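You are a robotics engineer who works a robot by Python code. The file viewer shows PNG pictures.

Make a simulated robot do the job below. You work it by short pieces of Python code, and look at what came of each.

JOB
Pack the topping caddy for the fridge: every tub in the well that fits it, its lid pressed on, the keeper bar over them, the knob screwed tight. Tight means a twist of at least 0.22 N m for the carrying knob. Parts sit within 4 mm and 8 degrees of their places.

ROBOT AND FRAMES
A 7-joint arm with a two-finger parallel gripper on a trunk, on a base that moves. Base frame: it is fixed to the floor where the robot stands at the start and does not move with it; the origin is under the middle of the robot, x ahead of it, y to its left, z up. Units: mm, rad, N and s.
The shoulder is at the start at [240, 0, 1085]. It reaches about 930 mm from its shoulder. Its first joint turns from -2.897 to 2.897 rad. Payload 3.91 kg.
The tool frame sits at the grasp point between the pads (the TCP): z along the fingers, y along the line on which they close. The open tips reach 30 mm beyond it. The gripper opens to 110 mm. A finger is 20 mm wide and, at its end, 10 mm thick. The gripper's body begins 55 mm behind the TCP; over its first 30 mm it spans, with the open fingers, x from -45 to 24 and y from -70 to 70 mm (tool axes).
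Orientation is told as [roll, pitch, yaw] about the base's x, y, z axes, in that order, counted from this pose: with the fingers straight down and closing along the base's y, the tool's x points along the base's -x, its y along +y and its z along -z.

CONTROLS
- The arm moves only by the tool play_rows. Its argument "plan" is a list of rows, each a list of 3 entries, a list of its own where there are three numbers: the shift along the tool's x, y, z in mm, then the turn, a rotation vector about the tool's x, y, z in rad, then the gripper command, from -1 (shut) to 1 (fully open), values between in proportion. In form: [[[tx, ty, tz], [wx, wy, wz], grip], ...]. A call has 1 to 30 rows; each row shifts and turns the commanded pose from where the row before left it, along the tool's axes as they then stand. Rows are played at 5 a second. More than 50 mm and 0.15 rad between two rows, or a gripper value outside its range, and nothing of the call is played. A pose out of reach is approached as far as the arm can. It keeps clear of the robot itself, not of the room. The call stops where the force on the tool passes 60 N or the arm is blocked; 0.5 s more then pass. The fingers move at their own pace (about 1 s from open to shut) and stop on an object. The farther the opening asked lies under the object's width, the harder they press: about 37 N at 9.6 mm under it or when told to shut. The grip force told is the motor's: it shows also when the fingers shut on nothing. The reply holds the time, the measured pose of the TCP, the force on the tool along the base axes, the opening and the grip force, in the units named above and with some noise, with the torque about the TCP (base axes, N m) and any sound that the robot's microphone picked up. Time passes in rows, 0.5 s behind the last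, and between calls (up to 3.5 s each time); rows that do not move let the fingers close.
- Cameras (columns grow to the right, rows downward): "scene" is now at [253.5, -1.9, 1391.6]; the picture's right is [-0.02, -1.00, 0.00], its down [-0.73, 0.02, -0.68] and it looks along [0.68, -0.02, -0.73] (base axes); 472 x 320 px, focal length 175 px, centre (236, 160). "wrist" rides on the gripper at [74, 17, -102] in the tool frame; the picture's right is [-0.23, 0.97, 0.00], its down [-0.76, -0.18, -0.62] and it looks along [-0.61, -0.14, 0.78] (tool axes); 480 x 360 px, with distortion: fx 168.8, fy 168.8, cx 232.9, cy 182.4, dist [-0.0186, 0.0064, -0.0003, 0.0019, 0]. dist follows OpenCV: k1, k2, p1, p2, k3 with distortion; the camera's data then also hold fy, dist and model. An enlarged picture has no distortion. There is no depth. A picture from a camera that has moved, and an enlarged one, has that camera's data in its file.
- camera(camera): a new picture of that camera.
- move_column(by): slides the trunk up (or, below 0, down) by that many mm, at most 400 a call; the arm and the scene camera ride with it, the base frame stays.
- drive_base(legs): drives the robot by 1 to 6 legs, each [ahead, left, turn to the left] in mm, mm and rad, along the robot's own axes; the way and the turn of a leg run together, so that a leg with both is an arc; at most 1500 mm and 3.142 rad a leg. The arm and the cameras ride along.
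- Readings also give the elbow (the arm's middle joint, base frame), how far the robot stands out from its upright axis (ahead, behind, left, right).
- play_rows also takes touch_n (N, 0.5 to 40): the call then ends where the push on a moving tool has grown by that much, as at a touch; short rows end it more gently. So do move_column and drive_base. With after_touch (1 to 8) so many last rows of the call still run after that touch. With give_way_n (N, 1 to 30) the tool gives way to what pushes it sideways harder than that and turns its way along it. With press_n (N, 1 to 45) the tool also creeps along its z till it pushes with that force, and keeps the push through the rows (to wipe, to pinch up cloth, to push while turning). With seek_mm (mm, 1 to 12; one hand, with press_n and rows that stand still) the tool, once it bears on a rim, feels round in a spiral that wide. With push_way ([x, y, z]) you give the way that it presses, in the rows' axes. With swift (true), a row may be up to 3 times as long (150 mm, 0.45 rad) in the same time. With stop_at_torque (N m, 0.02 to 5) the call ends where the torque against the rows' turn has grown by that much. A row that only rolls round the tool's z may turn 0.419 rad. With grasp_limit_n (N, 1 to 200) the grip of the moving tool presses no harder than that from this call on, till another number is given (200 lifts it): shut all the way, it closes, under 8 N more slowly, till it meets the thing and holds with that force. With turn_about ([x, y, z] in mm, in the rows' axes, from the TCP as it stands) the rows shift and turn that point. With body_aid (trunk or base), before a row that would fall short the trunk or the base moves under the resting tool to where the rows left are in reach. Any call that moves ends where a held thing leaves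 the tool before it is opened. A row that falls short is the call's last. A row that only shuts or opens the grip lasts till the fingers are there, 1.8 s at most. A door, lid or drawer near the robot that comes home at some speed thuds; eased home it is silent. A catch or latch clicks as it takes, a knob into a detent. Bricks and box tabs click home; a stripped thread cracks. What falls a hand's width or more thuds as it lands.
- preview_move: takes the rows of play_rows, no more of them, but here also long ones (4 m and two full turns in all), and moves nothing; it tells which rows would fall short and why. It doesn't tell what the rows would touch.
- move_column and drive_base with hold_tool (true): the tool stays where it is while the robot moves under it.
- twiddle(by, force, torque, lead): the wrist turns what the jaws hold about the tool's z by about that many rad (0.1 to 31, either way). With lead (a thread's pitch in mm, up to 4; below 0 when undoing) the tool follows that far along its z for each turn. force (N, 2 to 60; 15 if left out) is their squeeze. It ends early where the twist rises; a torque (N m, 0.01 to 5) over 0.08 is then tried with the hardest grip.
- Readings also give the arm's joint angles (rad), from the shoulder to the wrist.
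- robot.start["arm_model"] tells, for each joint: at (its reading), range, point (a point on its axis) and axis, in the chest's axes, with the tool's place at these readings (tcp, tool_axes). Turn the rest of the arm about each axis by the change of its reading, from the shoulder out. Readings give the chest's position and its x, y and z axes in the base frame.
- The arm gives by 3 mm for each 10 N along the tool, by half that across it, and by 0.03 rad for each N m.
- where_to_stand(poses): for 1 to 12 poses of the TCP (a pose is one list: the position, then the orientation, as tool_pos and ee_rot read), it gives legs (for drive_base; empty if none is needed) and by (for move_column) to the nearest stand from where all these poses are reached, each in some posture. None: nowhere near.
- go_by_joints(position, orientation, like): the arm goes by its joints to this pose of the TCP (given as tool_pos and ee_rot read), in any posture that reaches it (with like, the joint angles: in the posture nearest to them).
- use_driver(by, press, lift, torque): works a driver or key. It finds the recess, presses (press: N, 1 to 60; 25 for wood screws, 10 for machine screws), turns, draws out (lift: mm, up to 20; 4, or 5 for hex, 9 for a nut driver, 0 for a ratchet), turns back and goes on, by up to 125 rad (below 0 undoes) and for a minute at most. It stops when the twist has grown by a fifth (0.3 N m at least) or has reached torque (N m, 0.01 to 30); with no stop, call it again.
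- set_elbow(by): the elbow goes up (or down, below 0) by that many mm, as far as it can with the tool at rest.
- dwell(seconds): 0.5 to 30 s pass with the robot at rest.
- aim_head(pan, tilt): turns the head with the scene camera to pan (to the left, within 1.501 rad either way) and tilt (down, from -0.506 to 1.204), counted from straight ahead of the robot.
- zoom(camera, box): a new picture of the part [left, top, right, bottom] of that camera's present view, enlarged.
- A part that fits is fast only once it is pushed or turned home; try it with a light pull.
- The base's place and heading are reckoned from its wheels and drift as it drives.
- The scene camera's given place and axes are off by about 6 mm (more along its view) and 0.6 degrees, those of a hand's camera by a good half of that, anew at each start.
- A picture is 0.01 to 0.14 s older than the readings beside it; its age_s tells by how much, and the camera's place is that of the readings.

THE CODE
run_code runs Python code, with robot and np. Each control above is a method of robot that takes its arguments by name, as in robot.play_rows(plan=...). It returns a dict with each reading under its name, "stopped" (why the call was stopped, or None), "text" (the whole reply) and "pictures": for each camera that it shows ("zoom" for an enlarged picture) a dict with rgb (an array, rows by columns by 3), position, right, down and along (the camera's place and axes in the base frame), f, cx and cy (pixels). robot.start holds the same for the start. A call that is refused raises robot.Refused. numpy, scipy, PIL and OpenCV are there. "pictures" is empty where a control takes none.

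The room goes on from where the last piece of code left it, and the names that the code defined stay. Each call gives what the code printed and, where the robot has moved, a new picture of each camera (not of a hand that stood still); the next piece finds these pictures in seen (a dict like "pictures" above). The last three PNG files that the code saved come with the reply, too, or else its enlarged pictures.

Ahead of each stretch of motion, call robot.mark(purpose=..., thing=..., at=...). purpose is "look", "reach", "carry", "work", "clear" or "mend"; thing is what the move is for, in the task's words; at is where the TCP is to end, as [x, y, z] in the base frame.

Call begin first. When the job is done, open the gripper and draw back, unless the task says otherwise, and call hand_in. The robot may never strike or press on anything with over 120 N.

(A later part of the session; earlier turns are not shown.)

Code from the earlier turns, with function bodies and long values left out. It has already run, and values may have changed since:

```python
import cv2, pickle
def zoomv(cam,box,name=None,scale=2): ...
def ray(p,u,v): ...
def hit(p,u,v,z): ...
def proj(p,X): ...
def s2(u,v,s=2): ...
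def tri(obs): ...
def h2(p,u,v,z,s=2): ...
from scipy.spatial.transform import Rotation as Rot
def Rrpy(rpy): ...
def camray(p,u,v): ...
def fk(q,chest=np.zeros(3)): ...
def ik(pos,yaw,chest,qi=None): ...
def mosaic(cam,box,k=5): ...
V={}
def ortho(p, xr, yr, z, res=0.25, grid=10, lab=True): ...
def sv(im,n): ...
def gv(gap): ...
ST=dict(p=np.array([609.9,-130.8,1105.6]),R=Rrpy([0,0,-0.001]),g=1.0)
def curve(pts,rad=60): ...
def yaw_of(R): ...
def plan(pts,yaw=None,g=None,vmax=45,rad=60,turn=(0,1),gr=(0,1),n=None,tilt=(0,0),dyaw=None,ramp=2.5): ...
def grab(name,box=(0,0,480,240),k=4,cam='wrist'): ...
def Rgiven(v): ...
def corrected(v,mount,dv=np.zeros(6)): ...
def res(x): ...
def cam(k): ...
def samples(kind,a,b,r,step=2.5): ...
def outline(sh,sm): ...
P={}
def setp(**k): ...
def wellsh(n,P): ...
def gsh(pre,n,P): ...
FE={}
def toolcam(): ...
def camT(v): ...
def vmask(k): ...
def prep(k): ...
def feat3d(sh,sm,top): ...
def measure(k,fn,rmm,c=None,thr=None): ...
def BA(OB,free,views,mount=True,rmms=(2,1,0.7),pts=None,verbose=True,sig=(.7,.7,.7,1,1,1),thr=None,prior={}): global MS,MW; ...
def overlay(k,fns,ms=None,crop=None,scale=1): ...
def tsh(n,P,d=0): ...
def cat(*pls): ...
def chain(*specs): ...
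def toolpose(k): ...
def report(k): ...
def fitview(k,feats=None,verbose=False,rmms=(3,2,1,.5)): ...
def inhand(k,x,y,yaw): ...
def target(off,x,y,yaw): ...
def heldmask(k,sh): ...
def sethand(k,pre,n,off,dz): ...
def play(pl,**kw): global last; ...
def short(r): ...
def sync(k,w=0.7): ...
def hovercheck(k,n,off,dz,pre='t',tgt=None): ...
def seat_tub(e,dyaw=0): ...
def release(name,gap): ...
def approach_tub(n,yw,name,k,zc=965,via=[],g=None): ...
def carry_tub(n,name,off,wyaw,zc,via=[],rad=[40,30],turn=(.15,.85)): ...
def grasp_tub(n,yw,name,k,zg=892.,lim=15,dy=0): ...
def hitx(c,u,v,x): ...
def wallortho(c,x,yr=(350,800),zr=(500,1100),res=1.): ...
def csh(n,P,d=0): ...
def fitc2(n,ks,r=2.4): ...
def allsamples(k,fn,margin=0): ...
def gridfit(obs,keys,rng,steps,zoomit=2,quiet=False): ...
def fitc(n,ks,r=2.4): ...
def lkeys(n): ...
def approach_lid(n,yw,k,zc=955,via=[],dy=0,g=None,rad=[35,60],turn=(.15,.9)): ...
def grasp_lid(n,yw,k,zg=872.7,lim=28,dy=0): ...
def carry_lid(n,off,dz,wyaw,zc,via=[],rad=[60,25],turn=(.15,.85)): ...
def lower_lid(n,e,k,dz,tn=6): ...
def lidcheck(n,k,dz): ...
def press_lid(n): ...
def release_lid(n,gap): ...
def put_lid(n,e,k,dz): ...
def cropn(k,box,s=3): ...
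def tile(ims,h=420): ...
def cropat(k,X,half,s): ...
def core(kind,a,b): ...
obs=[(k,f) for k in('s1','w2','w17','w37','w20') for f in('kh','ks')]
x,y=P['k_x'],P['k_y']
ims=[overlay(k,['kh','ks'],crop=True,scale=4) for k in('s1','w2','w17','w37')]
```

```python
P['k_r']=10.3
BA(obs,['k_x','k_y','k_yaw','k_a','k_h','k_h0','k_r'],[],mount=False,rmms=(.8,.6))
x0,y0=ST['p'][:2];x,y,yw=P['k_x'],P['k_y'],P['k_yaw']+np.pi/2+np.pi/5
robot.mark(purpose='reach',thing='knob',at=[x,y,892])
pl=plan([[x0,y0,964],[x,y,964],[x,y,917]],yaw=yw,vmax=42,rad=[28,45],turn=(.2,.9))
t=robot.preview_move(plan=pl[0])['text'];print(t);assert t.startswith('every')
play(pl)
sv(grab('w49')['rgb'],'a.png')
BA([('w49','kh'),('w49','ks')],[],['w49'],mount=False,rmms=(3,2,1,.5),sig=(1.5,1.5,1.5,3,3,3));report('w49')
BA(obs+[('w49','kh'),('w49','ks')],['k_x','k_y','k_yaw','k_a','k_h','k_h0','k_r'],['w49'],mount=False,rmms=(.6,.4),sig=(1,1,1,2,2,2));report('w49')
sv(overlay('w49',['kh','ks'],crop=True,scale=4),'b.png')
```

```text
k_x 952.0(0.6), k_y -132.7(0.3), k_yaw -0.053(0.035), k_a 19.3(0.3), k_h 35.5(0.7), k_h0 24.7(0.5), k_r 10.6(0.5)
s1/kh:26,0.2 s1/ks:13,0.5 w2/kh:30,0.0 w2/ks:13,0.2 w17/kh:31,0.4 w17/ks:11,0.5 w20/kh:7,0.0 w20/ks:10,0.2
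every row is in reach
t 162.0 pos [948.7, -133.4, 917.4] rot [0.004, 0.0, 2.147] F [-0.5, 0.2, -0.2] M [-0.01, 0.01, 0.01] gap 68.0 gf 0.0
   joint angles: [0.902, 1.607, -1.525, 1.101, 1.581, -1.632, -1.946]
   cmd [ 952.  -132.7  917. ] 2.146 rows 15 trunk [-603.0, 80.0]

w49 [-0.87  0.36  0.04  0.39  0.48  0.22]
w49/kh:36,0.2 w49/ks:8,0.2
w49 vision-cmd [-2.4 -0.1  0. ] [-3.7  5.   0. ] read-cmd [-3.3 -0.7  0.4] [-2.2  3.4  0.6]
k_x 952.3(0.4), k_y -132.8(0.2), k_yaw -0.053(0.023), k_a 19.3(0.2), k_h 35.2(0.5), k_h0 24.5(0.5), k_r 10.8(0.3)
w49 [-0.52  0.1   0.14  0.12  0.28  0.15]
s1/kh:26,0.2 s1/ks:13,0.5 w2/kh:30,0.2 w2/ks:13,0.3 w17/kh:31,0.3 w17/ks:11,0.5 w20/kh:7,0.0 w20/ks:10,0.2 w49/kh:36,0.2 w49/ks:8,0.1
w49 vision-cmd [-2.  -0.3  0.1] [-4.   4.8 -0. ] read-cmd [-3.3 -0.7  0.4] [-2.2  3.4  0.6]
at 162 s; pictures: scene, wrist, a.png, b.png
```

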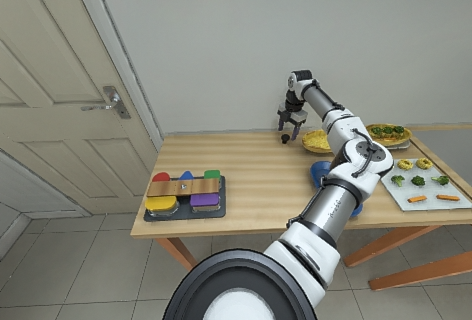

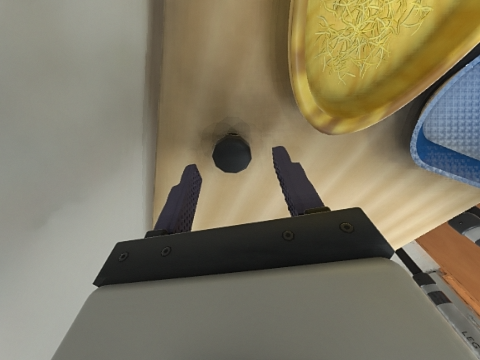

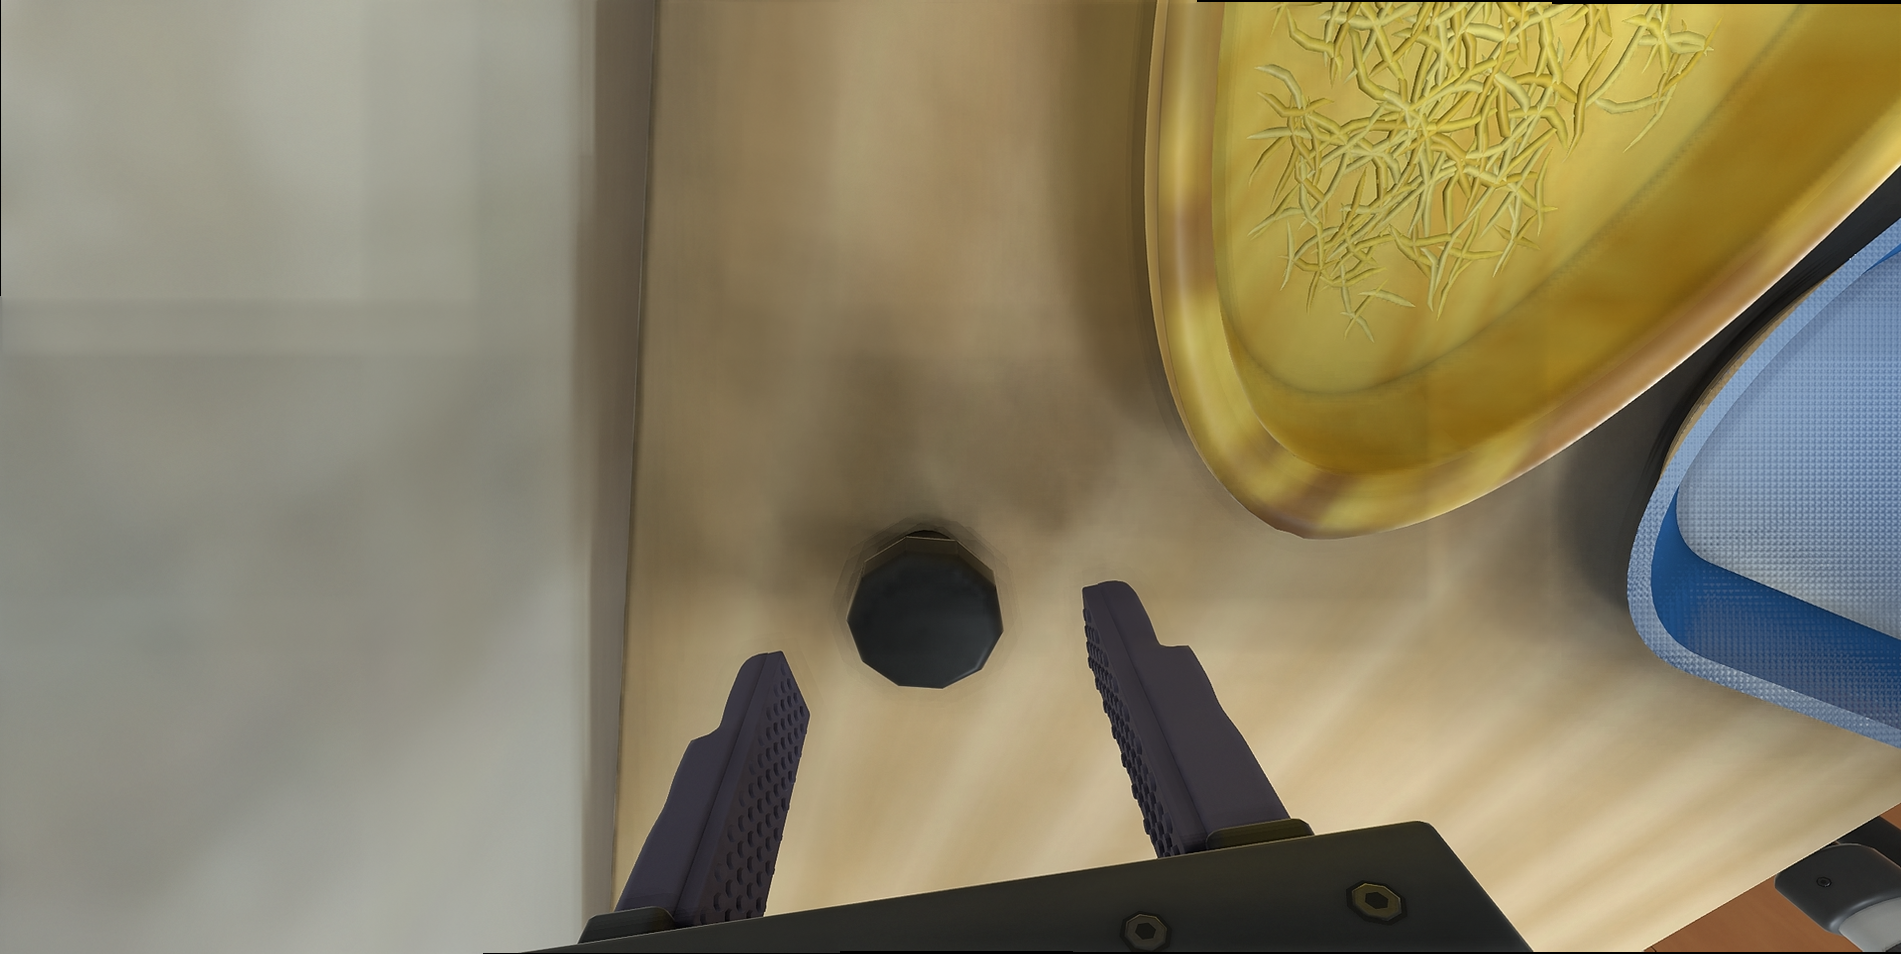

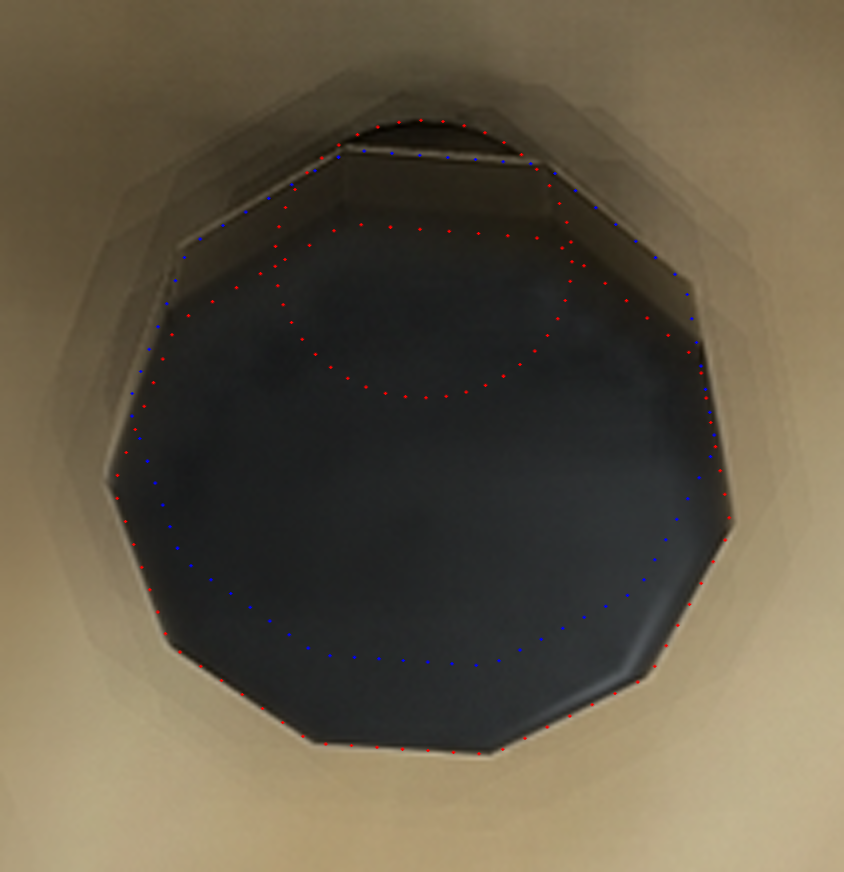

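```python
sync('w49',0.8)
x,y,yw=P['k_x'],P['k_y'],P['k_yaw']+np.pi/2+np.pi/5
r=play(plan([[x,y,909],[x,y,891.5]],yaw=yw,n=4,rad=3,turn=(0,.4)),touch_n=5)
assert not r['stopped']
r=play(chain(dict(grip=-1)),grasp_limit_n=38)
grab('w50',box=(120,40,360,240),k=6)
kk=dict(P)
gridfit([('w50','kh'),('w50','ks')],['k_x','k_y','k_z'],[3,3,3],[.4,.4,.5])
BA([('w50','kh'),('w50','ks')],['k_x','k_y','k_z','k_yaw'],[],mount=False,rmms=(.6,.4))
off=inhand('w50',P['k_x'],P['k_y'],P['k_yaw']);dz=toolpose('w50')[0][2]-P['k_z'];print('dz',dz, 'by reading',r['tool_pos'][2]-P['zt'])
sv(overlay('w50',['kh','ks'],crop=True,scale=3),'b.png')
```

```text
t 163.7 pos [952.3, -132.5, 892.1] rot [0.003, 0.002, 2.147] F [0.2, -0.1, -0.1] M [0.07, 0.01, 0.02] gap 68.0 gf 0.2
   joint angles: [0.892, 1.569, -1.538, 1.087, 1.552, -1.604, -1.951]
   cmd [ 952.3 -132.8  891.5] 2.146 rows 4 trunk [-603.0, 80.0]
t 164.9 pos [952.3, -132.7, 892.0] rot [0.003, 0.002, 2.147] F [-0.3, 0.4, -0.2] M [0.01, 0.0, -0.01] gap 37.8 gf 37.1
   mean force: [-0.13, 0.21, -0.01]
   joint angles: [0.892, 1.569, -1.538, 1.087, 1.552, -1.602, -1.953]
   cmd [ 952.3 -132.8  891.5] 2.146 rows 1 trunk [-603.0, 80.0]
{'k_x': 953.683, 'k_y': -132.916, 'k_z': 838.609}
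k_x 953.7(0.2), k_y -133.0(0.2), k_z 838.7(0.4), k_yaw -0.054(0.026)
w50/kh:26,0.3 w50/ks:12,0.2
in hand: offset [0.88 0.17] yaw -2.2002
dz 53.06539381010441 by reading 53.5577094212623
at 165 s; pictures: scene, wrist, b.png
```

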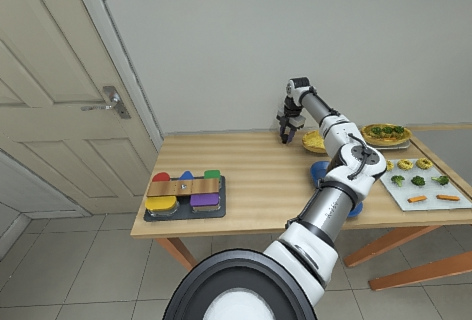

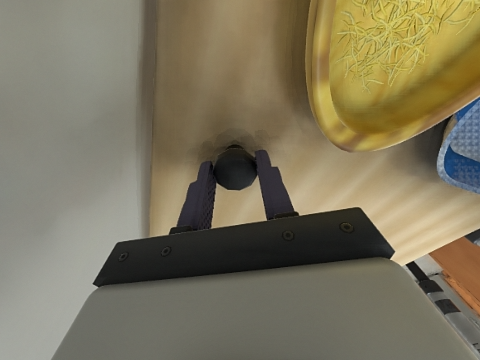

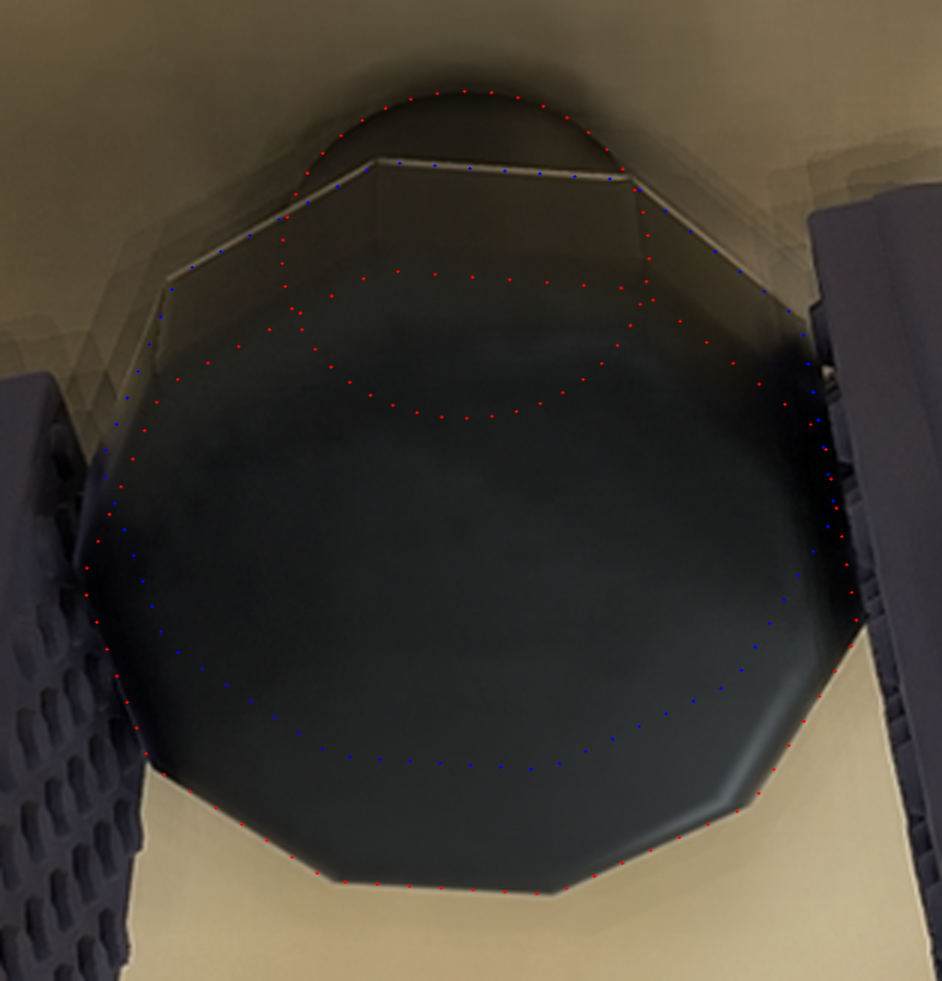

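```python
hand=dict(x=P['k_x'],y=P['k_y'],z=P['k_z'],yaw=P['k_yaw'])
P.update({n:kk[n] for n in('k_x','k_y','k_z','k_yaw')})
setp(k_a=20.,k_a2=19.,k_h2=35.5,kk_x=hand['x'],kk_y=hand['y'],kk_z=hand['z'],kk_yaw=hand['yaw'])
for pre in('k','kk'):
    FE[pre+'b']=(lambda P,pre=pre:('dec',P['k_a'],0,0,P[pre+'_x'],P[pre+'_y'],P[pre+'_yaw'],P[pre+'_z']+P['k_h0'],None),'dark_front')
    FE[pre+'t']=(lambda P,pre=pre:('dec',P['k_a2'],0,0,P[pre+'_x'],P[pre+'_y'],P[pre+'_yaw'],P[pre+'_z']+P['k_h2'],None),'dark_back')
    FE[pre+'s']=(lambda P,pre=pre:('rect',0,0,P['k_r'],P[pre+'_x'],P[pre+'_y'],0,P[pre+'_z'],None),'dark_front')
obs2=[(k,f) for k in('s1','w2','w17','w20','w49') for f in('kb','kt','ks')]+[('w50',f) for f in('kkb','kkt','kks')]
BA(obs2,['k_x','k_y','k_yaw','k_a','k_a2','k_h2','k_h0','k_r','kk_x','kk_y','kk_z','kk_yaw'],['w49'],mount=False,rmms=(1,.6,.4),sig=(1,1,1,2,2,2),prior={'k_a':(20,.15),'kk_z':(P['zt'],.6)})
off=inhand('w50',P['kk_x'],P['kk_y'],P['kk_yaw']);dz=toolpose('w50')[0][2]-P['kk_z'];print('dz',dz)
sv(overlay('w50',['kkb','kkt','kks'],crop=True,scale=3),'b.png')
ywt=3.75
x,y,_=target(off,P['po_x'],P['po_y'],ywt+off[1])
robot.mark(purpose='carry',thing='knob',at=[x,y,903.2+dz+3])
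pl=plan([[ST['p'][0],ST['p'][1],996],[x,y,996],[x,y,P['st_z']+dz+7]],dyaw=ywt-yaw_of(ST['R']),vmax=42,rad=[70,15],turn=(.1,.95))
t=robot.preview_move(plan=pl[0])['text'];print(t,len(pl[0]))
```

```text
k_x 952.7(0.4), k_y -133.0(0.2), k_yaw -0.052(0.024), k_a 19.9(0.1), k_a2 19.2(0.3), k_h2 35.0(0.5), k_h0 24.9(0.5), k_r 11.2(0.2), kk_x 953.5(0.2), kk_y -132.4(0.3), kk_z 838.4(0.4), kk_yaw -0.048(0.022)
w49 [-0.07 -0.45  0.25 -0.12  0.06  0.07]
s1/kb:10,0.2 s1/kt:16,0.2 s1/ks:13,0.5 w2/kb:10,0.2 w2/kt:20,0.3 w2/ks:13,0.2 w17/kb:11,0.3 w17/kt:20,0.3 w17/ks:12,0.5 w20/kb:7,0.5 w20/ks:10,0.2 w49/kb:15,0.3 w49/kt:20,0.2 w49/ks:7,0.2 w50/kkb:13,0.2 w50/kkt:14,0.2 w50/kks:10,0.4
in hand: offset [1.49 0.06] yaw -2.1944
dz 53.36204119270974
every row is in reach 16
at 165 s; pictures: scene, wrist, b.png
```

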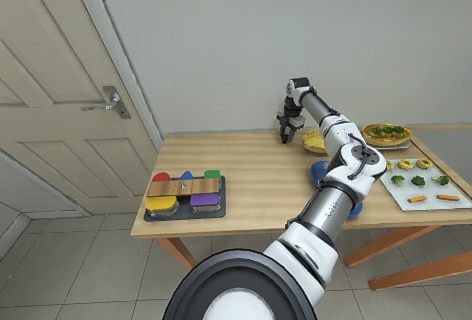

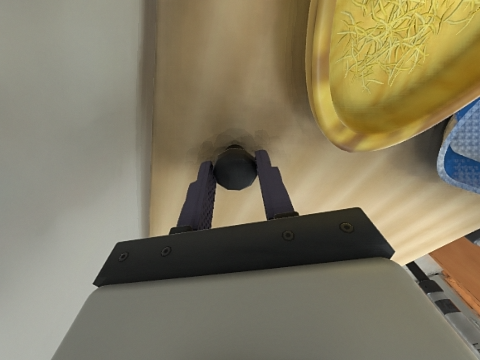

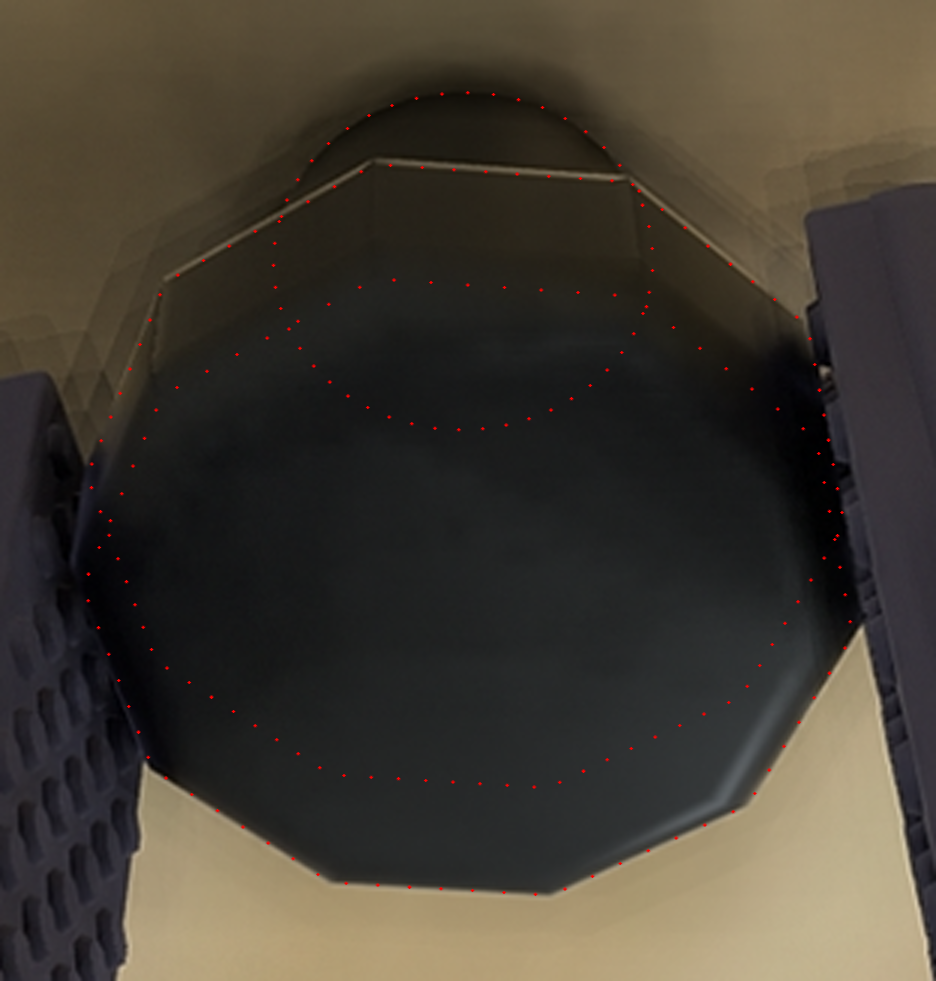

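```python
off=(np.array([1.3,0.08,0]),off[1]);ywt=3.65
x,y,_=target(off,P['po_x'],P['po_y'],ywt+off[1])
pl=plan([[ST['p'][0],ST['p'][1],996],[x,y,996],[x,y,P['st_z']+dz+7]],dyaw=ywt-yaw_of(ST['R']),vmax=42,rad=[85,15],turn=(.22,.97))
p_,R_=ST['p'].copy(),ST['R'].copy();cl=[]
for t_,w_,_ in pl[0]:
    p_=p_+R_@t_;R_=R_@Rot.from_rotvec(w_).as_matrix()
    q=np.array([p_+R_@np.array(a) for a in[(115,50,-110),(115,-5,-110),(24,63,-60),(24,-63,-60),(-45,-63,-60)]]);cl.append((1045-0.026*(q[:,1]-287)-q[:,0]).min())
print(np.round(cl));assert min(cl)>15
t=robot.preview_move(plan=pl[0])['text'];print(t);assert t.startswith('every')
robot.mark(purpose='carry',thing='knob',at=[x,y,903.2+dz+3])
play(pl)
sv(grab('w51')['rgb'],'a.png')
```

```text
[ 37.  38.  46.  62.  75.  88. 101. 115. 132. 150. 171. 190. 207. 228.
 241. 243.]
every row is in reach
t 168.6 pos [678.0, 268.5, 977.9] rot [0.001, 0.003, -2.632] F [0.0, -0.9, 0.3] M [0.03, -0.01, 0.01] gap 37.8 gf 36.5
   joint angles: [0.621, 1.679, -1.353, 2.189, 1.784, -1.684, -2.059]
   cmd [677.7 266.  977.6] -2.633 rows 16 trunk [-603.0, 80.0]
at 169 s; pictures: scene, wrist, a.png
```

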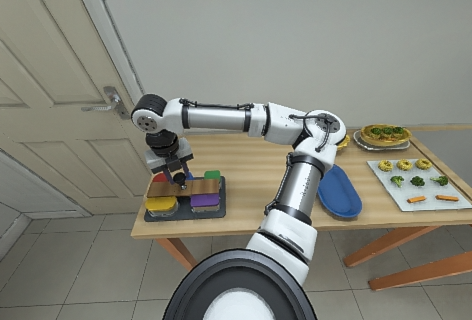

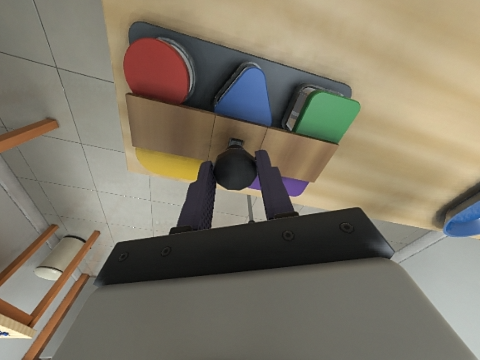

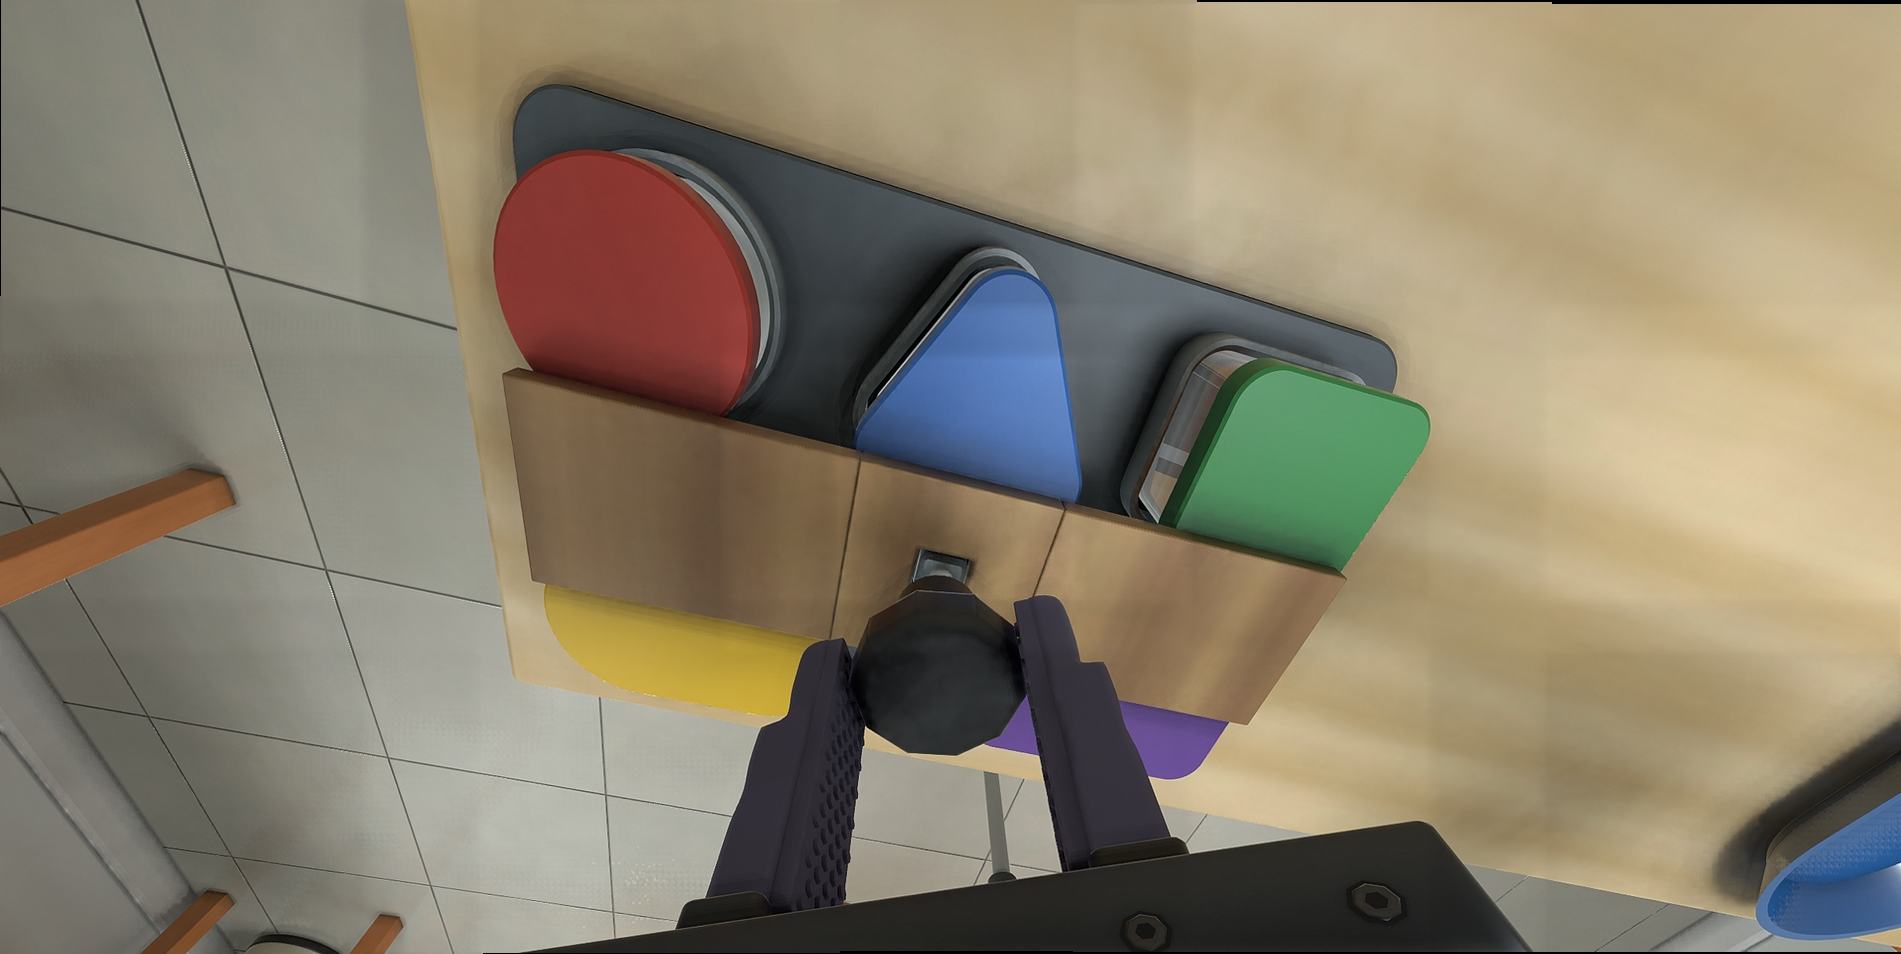

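```python
V['w51']['hide']=[[(500,362),(1352,570),(1250,728),(528,585)],[(835,570),(1040,570),(1040,770),(835,770)]]
fitview('w51',['pl','wR','wT','wS','mS','mQ','mT','mO','mR'],verbose=True,rmms=(2.5,1.5,1,.5))
p,R=toolpose('w51')
kt=np.array([-off[0][0],off[0][1],dz]);kw=p+R@kt
print('knob bottom',kw.round(2),'err',(kw[:2]-[P['po_x'],P['po_y']]).round(2))
V['w51']['hide']=V['w51']['hide'][1:]
setp(b2_x=P['po_x'],b2_y=P['po_y'],b2_yaw=P['cyaw'],b2_z=895.4)
FE['bar2']=(lambda P:('rect',P['bar_a'],P['bar_b'],0,P['b2_x'],P['b2_y'],P['b2_yaw'],P['b2_z']+P['hbar'],P['b2_z']),'any')
BA([('w51','bar2')],['b2_x','b2_y','b2_yaw','b2_z'],[],mount=False,rmms=(1,.5))
setp(kk_x=kw[0],kk_y=kw[1],kk_z=kw[2],kk_yaw=yaw_of(R)+off[1])
sv(overlay('w51',['pl','mS','mT','mR','bar2'],crop=[450,50,1500,800],scale=1.3),'a.png')
sv(overlay('w51',['kkb','kkt','kks','boss'],crop=[830,520,1050,770],scale=4),'b.png')
```

```text
w51 [-0.36 -1.97  0.19  1.11 -0.31  0.09]
w51/pl:30,0.3 w51/wR:36,0.6 w51/wT:29,1.7 w51/wS:28,0.7 w51/mS:39,0.2 w51/mQ:10,0.0 w51/mT:23,0.3 w51/mO:32,0.2 w51/mR:34,1.3
w51 vision-cmd [0.7 0.9 0.8] [ 2.2 -4.   0.6] read-cmd [0.3 2.5 0.3] [ 0.6 -3.1  1.2]
knob bottom [677.56 266.25 925.08] err [0.94 0.98]
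b2_x 676.5(0.1), b2_y 265.3(0.1), b2_yaw 0.043(0.001), b2_z 895.4(0.1)
w51/bar2:178,0.3
at 169 s; pictures: a.png, b.png
```

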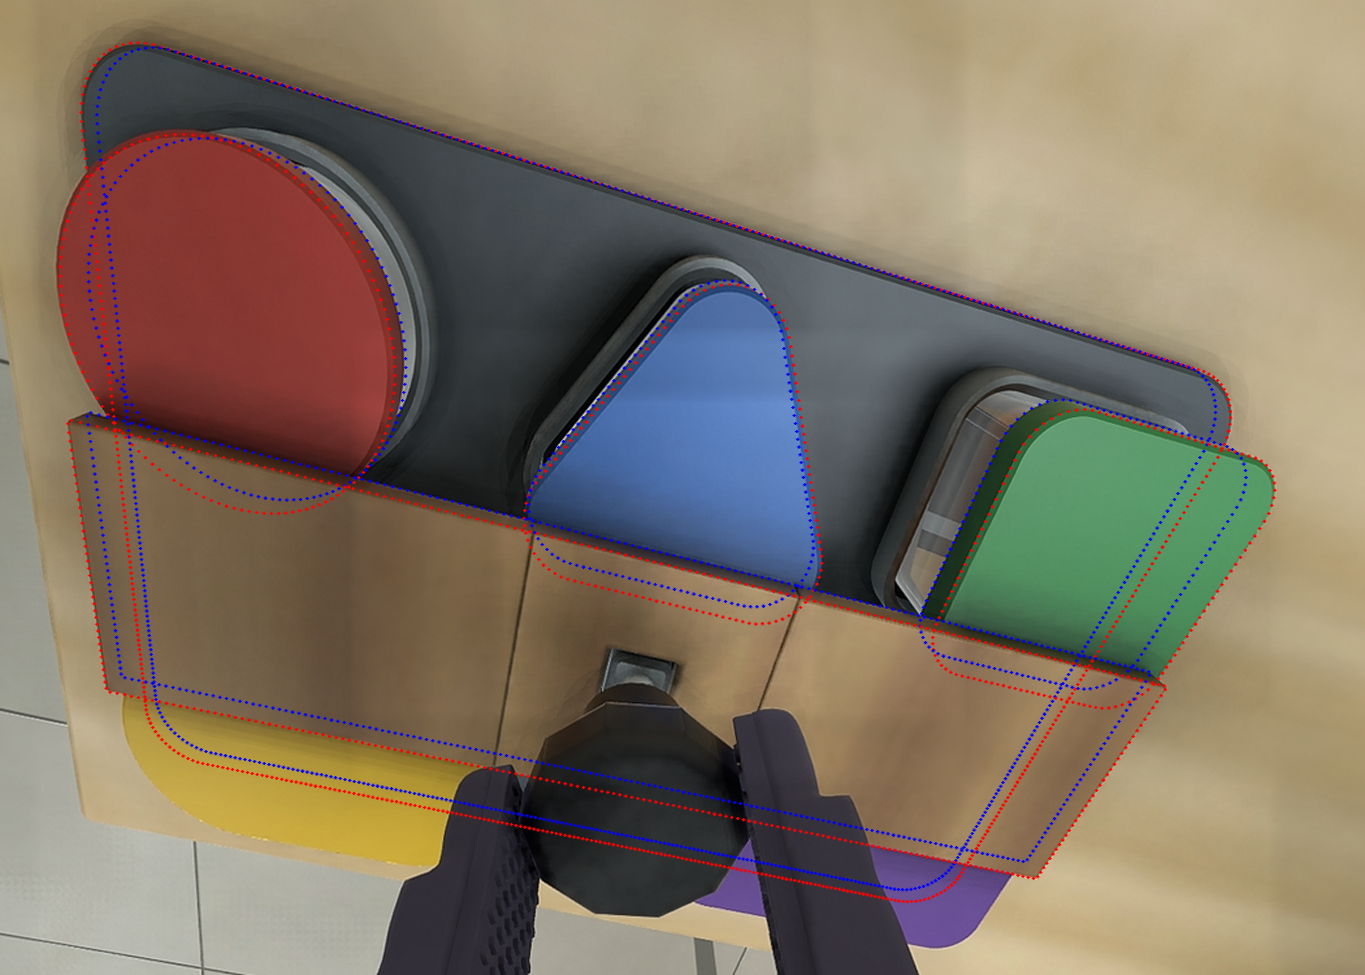

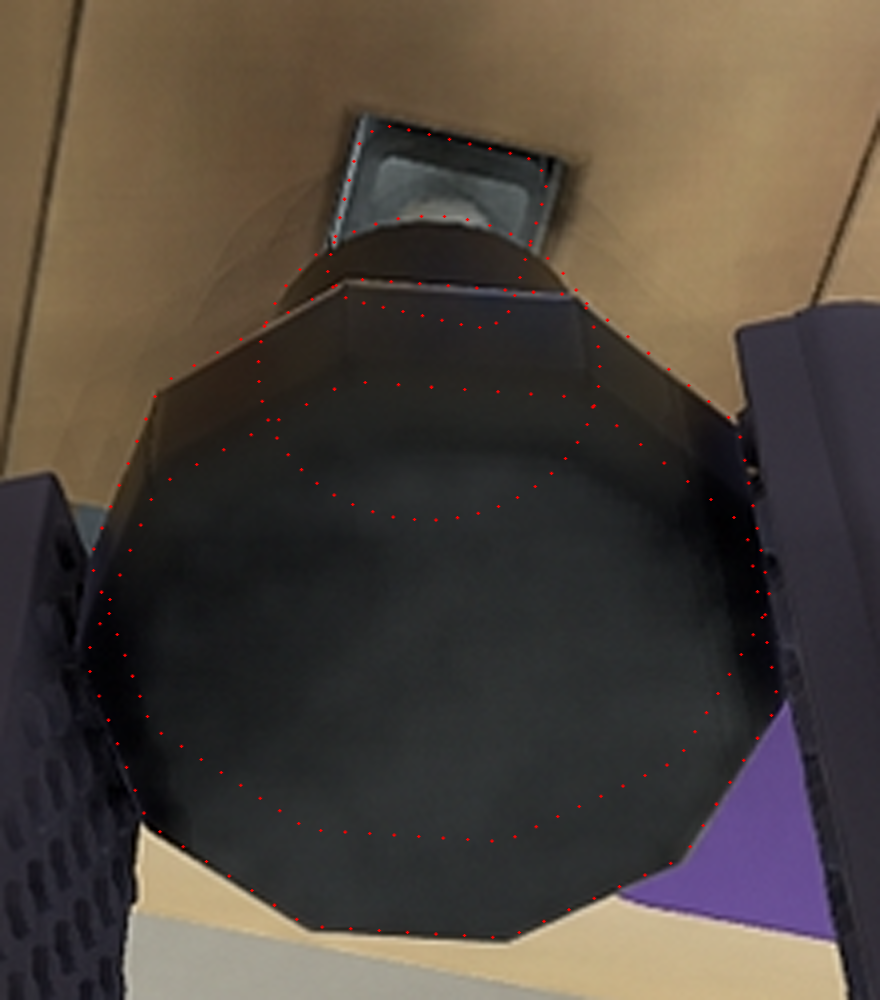

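```python
off=(np.array([1.45,0.08,0]),off[1])
def knobcheck(k,show=True):
    grab(k);p,R=toolpose(k);c=cam(k)
    V[k]['hide']=[[(835,570),(1040,570),(1040,770),(835,770)]]
    fitview(k,['bar2','mS','mQ','mT','mO','mR','pl'],verbose=False,rmms=(2.5,1.5,1,.5))
    V[k]['hide']=[]
    p,R=toolpose(k);kw=p+R@np.array([-off[0][0],off[0][1],dz]);setp(kk_x=kw[0],kk_y=kw[1],kk_z=kw[2],kk_yaw=yaw_of(R)+off[1])
    print('TCP',p.round(2),'knob bottom',kw.round(2),'err',(kw[:2]-[P['po_x'],P['po_y']]).round(2),'above bar',round(kw[2]-903.3,2))
    sv(overlay(k,['bar2','mS','mT','mR','mO','mQ'],crop=[350,0,1550,900],scale=1),'a.png')
    sv(overlay(k,['kkb','kkt','kks'],crop=[830,520,1050,770],scale=4),'b.png')
x,y=ST['p'][:2]-[0.7,0.8]
r=play(plan([[x,y,973],[x,y,955]],n=8,rad=1.5),touch_n=4)
knobcheck('w52')
sv(cv2.resize(mosaic('scene',[145,160,224,213],6)['rgb'],None,fx=2.5,fy=2.5,interpolation=cv2.INTER_CUBIC),'c.png')
```

```text
t 170.2 pos [679.2, 266.3, 971.2] rot [0.001, 0.003, -2.633] F [-0.8, -0.1, 1.7] M [0.03, 0.04, 0.02] gap 37.8 gf 36.7
   joint angles: [0.627, 1.663, -1.368, 2.197, 1.763, -1.681, -2.059]
   stopped in row 5: the force on the tool changed by as much as was asked; the commanded pose now lies on the row's line, as far along as the tool got
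   cmd [677.1 265.2 971.3] -2.633 rows 8 trunk [-604.0, 78.0]
w52 vision-cmd [ 1.3 -0.1 -0.9] [ 2.  -4.4 -1.1] read-cmd [ 2.1  1.1 -0.1] [ 0.6 -3.1  0.2]
TCP [678.41 265.12 970.41] knob bottom [677.42 264.45 917.04] err [ 0.79 -0.83] above bar 13.74
at 170 s; pictures: scene, wrist, a.png, b.png, c.png
```

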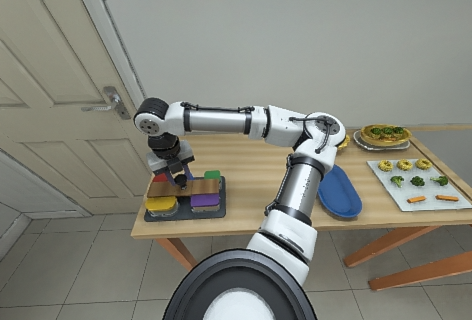

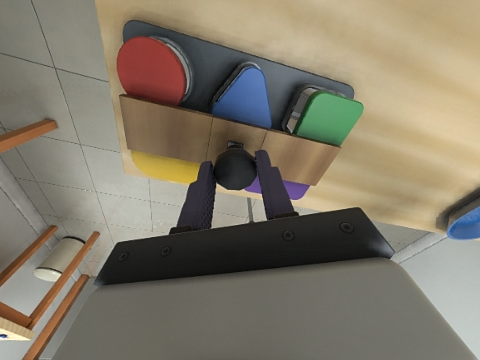

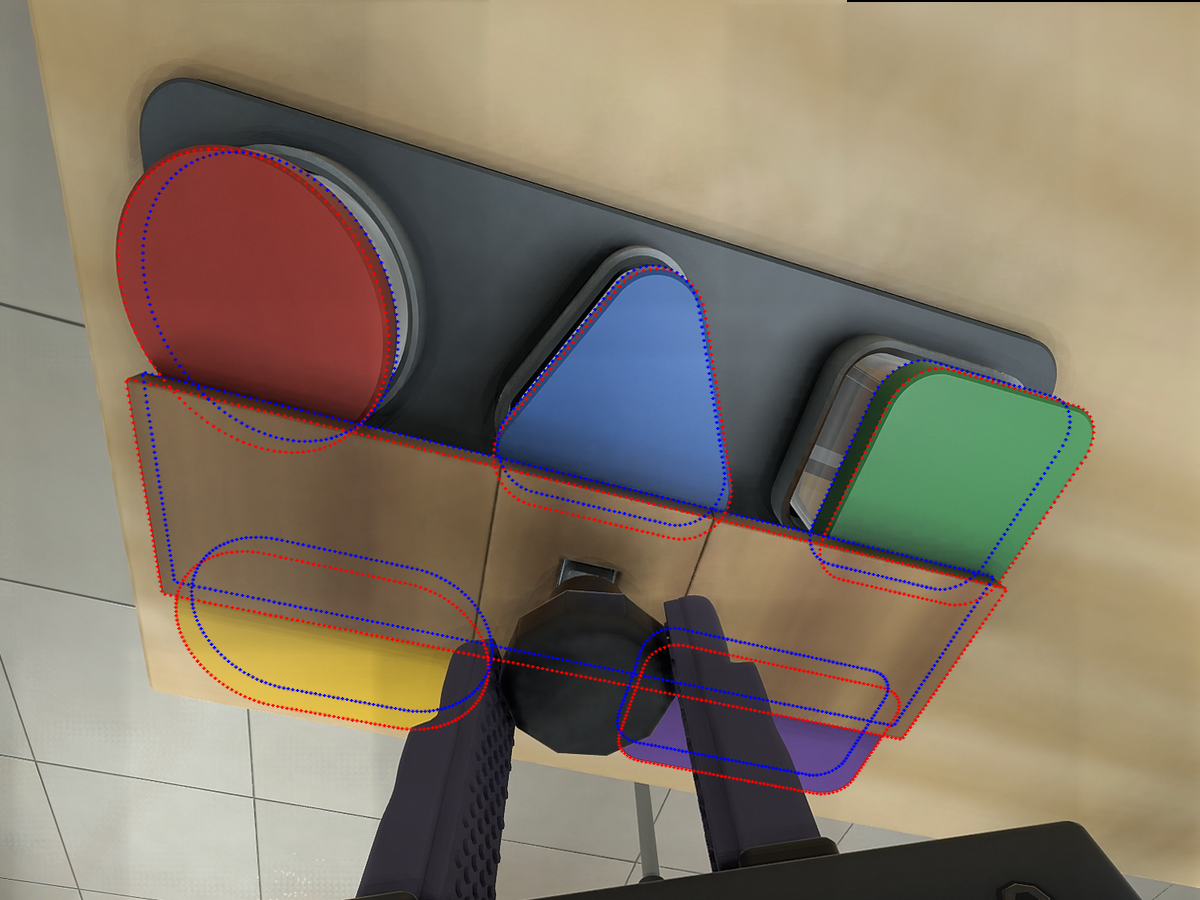

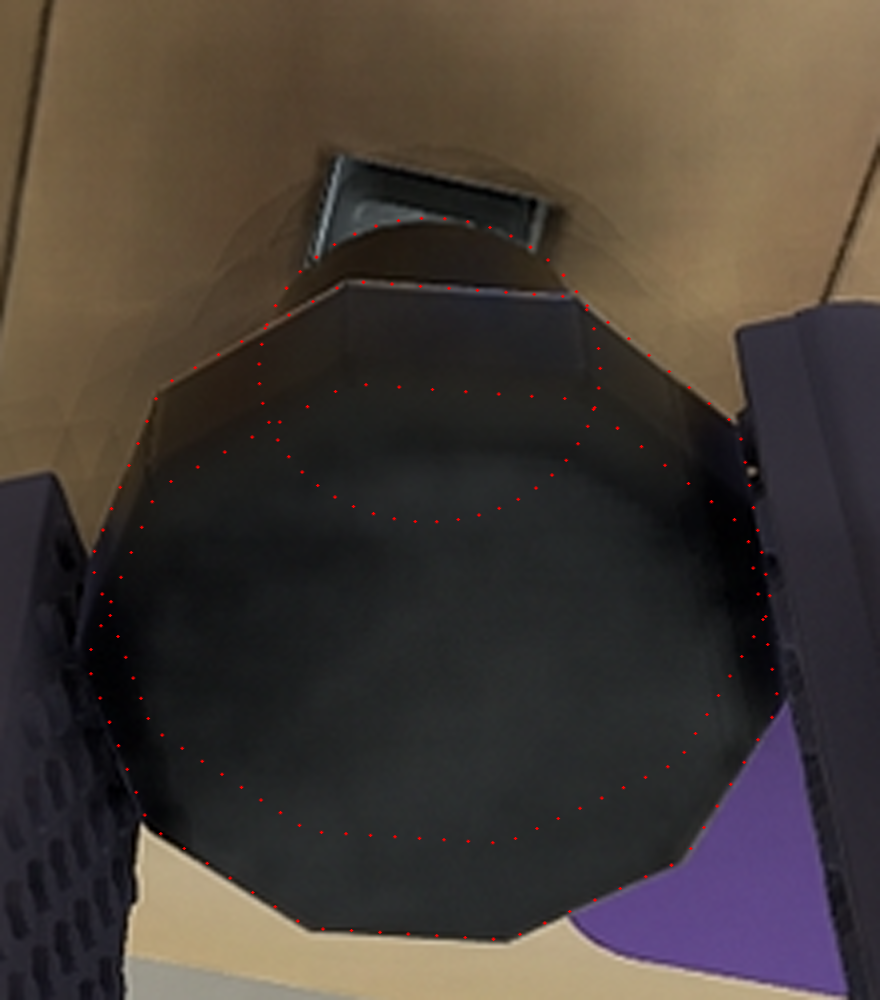

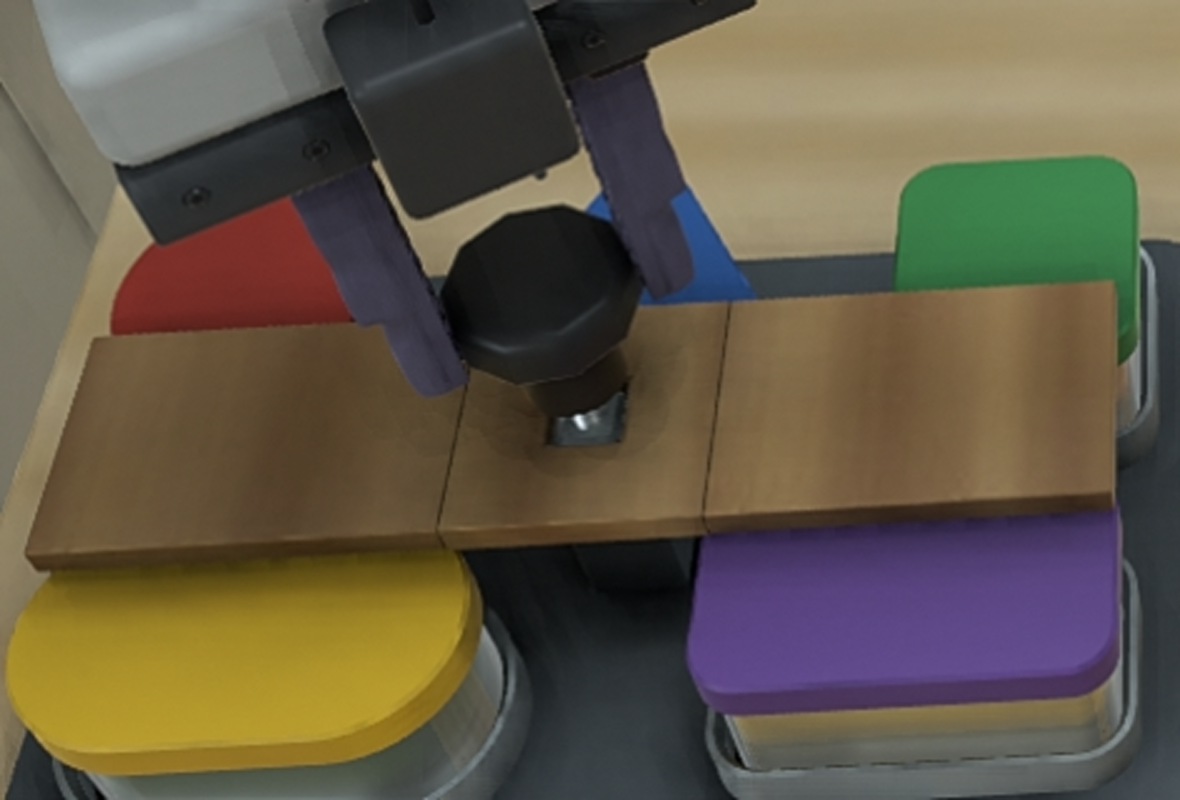

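```python
robot.mark(purpose='work',thing='knob',at=[677.6,266,957])
pl=chain(dict(pts=[ST['p']+[-0.9,0.9,0]],n=1),dict(grip=-1,n=4))
r=play(pl,press_n=4)
knobcheck('w53')
sv(cv2.resize(mosaic('scene',[145,160,224,213],6)['rgb'],None,fx=2.5,fy=2.5,interpolation=cv2.INTER_CUBIC),'c.png')
```

```text
t 171.3 pos [677.0, 266.7, 967.3] rot [0.003, 0.003, -2.633] F [-0.5, 0.1, -0.7] M [-0.01, 0.03, -0.05] gap 37.8 gf 36.7
   mean force: [-1.09, -0.64, 0.31]
   joint angles: [0.625, 1.66, -1.374, 2.199, 1.756, -1.677, -2.056]
   cmd [676.2 266.1 971.3] -2.633 rows 5 trunk [-604.0, 78.0]
w53 vision-cmd [ 1.8 -0.1 -3.9] [ 0.4 -4.1 -0.6] read-cmd [ 0.8  0.6 -4. ] [-1.2 -4.1  0.2]
TCP [677.96 266.   967.35] knob bottom [676.95 265.25 913.98] err [ 0.33 -0.03] above bar 10.68
at 171 s; pictures: scene, wrist, a.png, b.png, c.png
```

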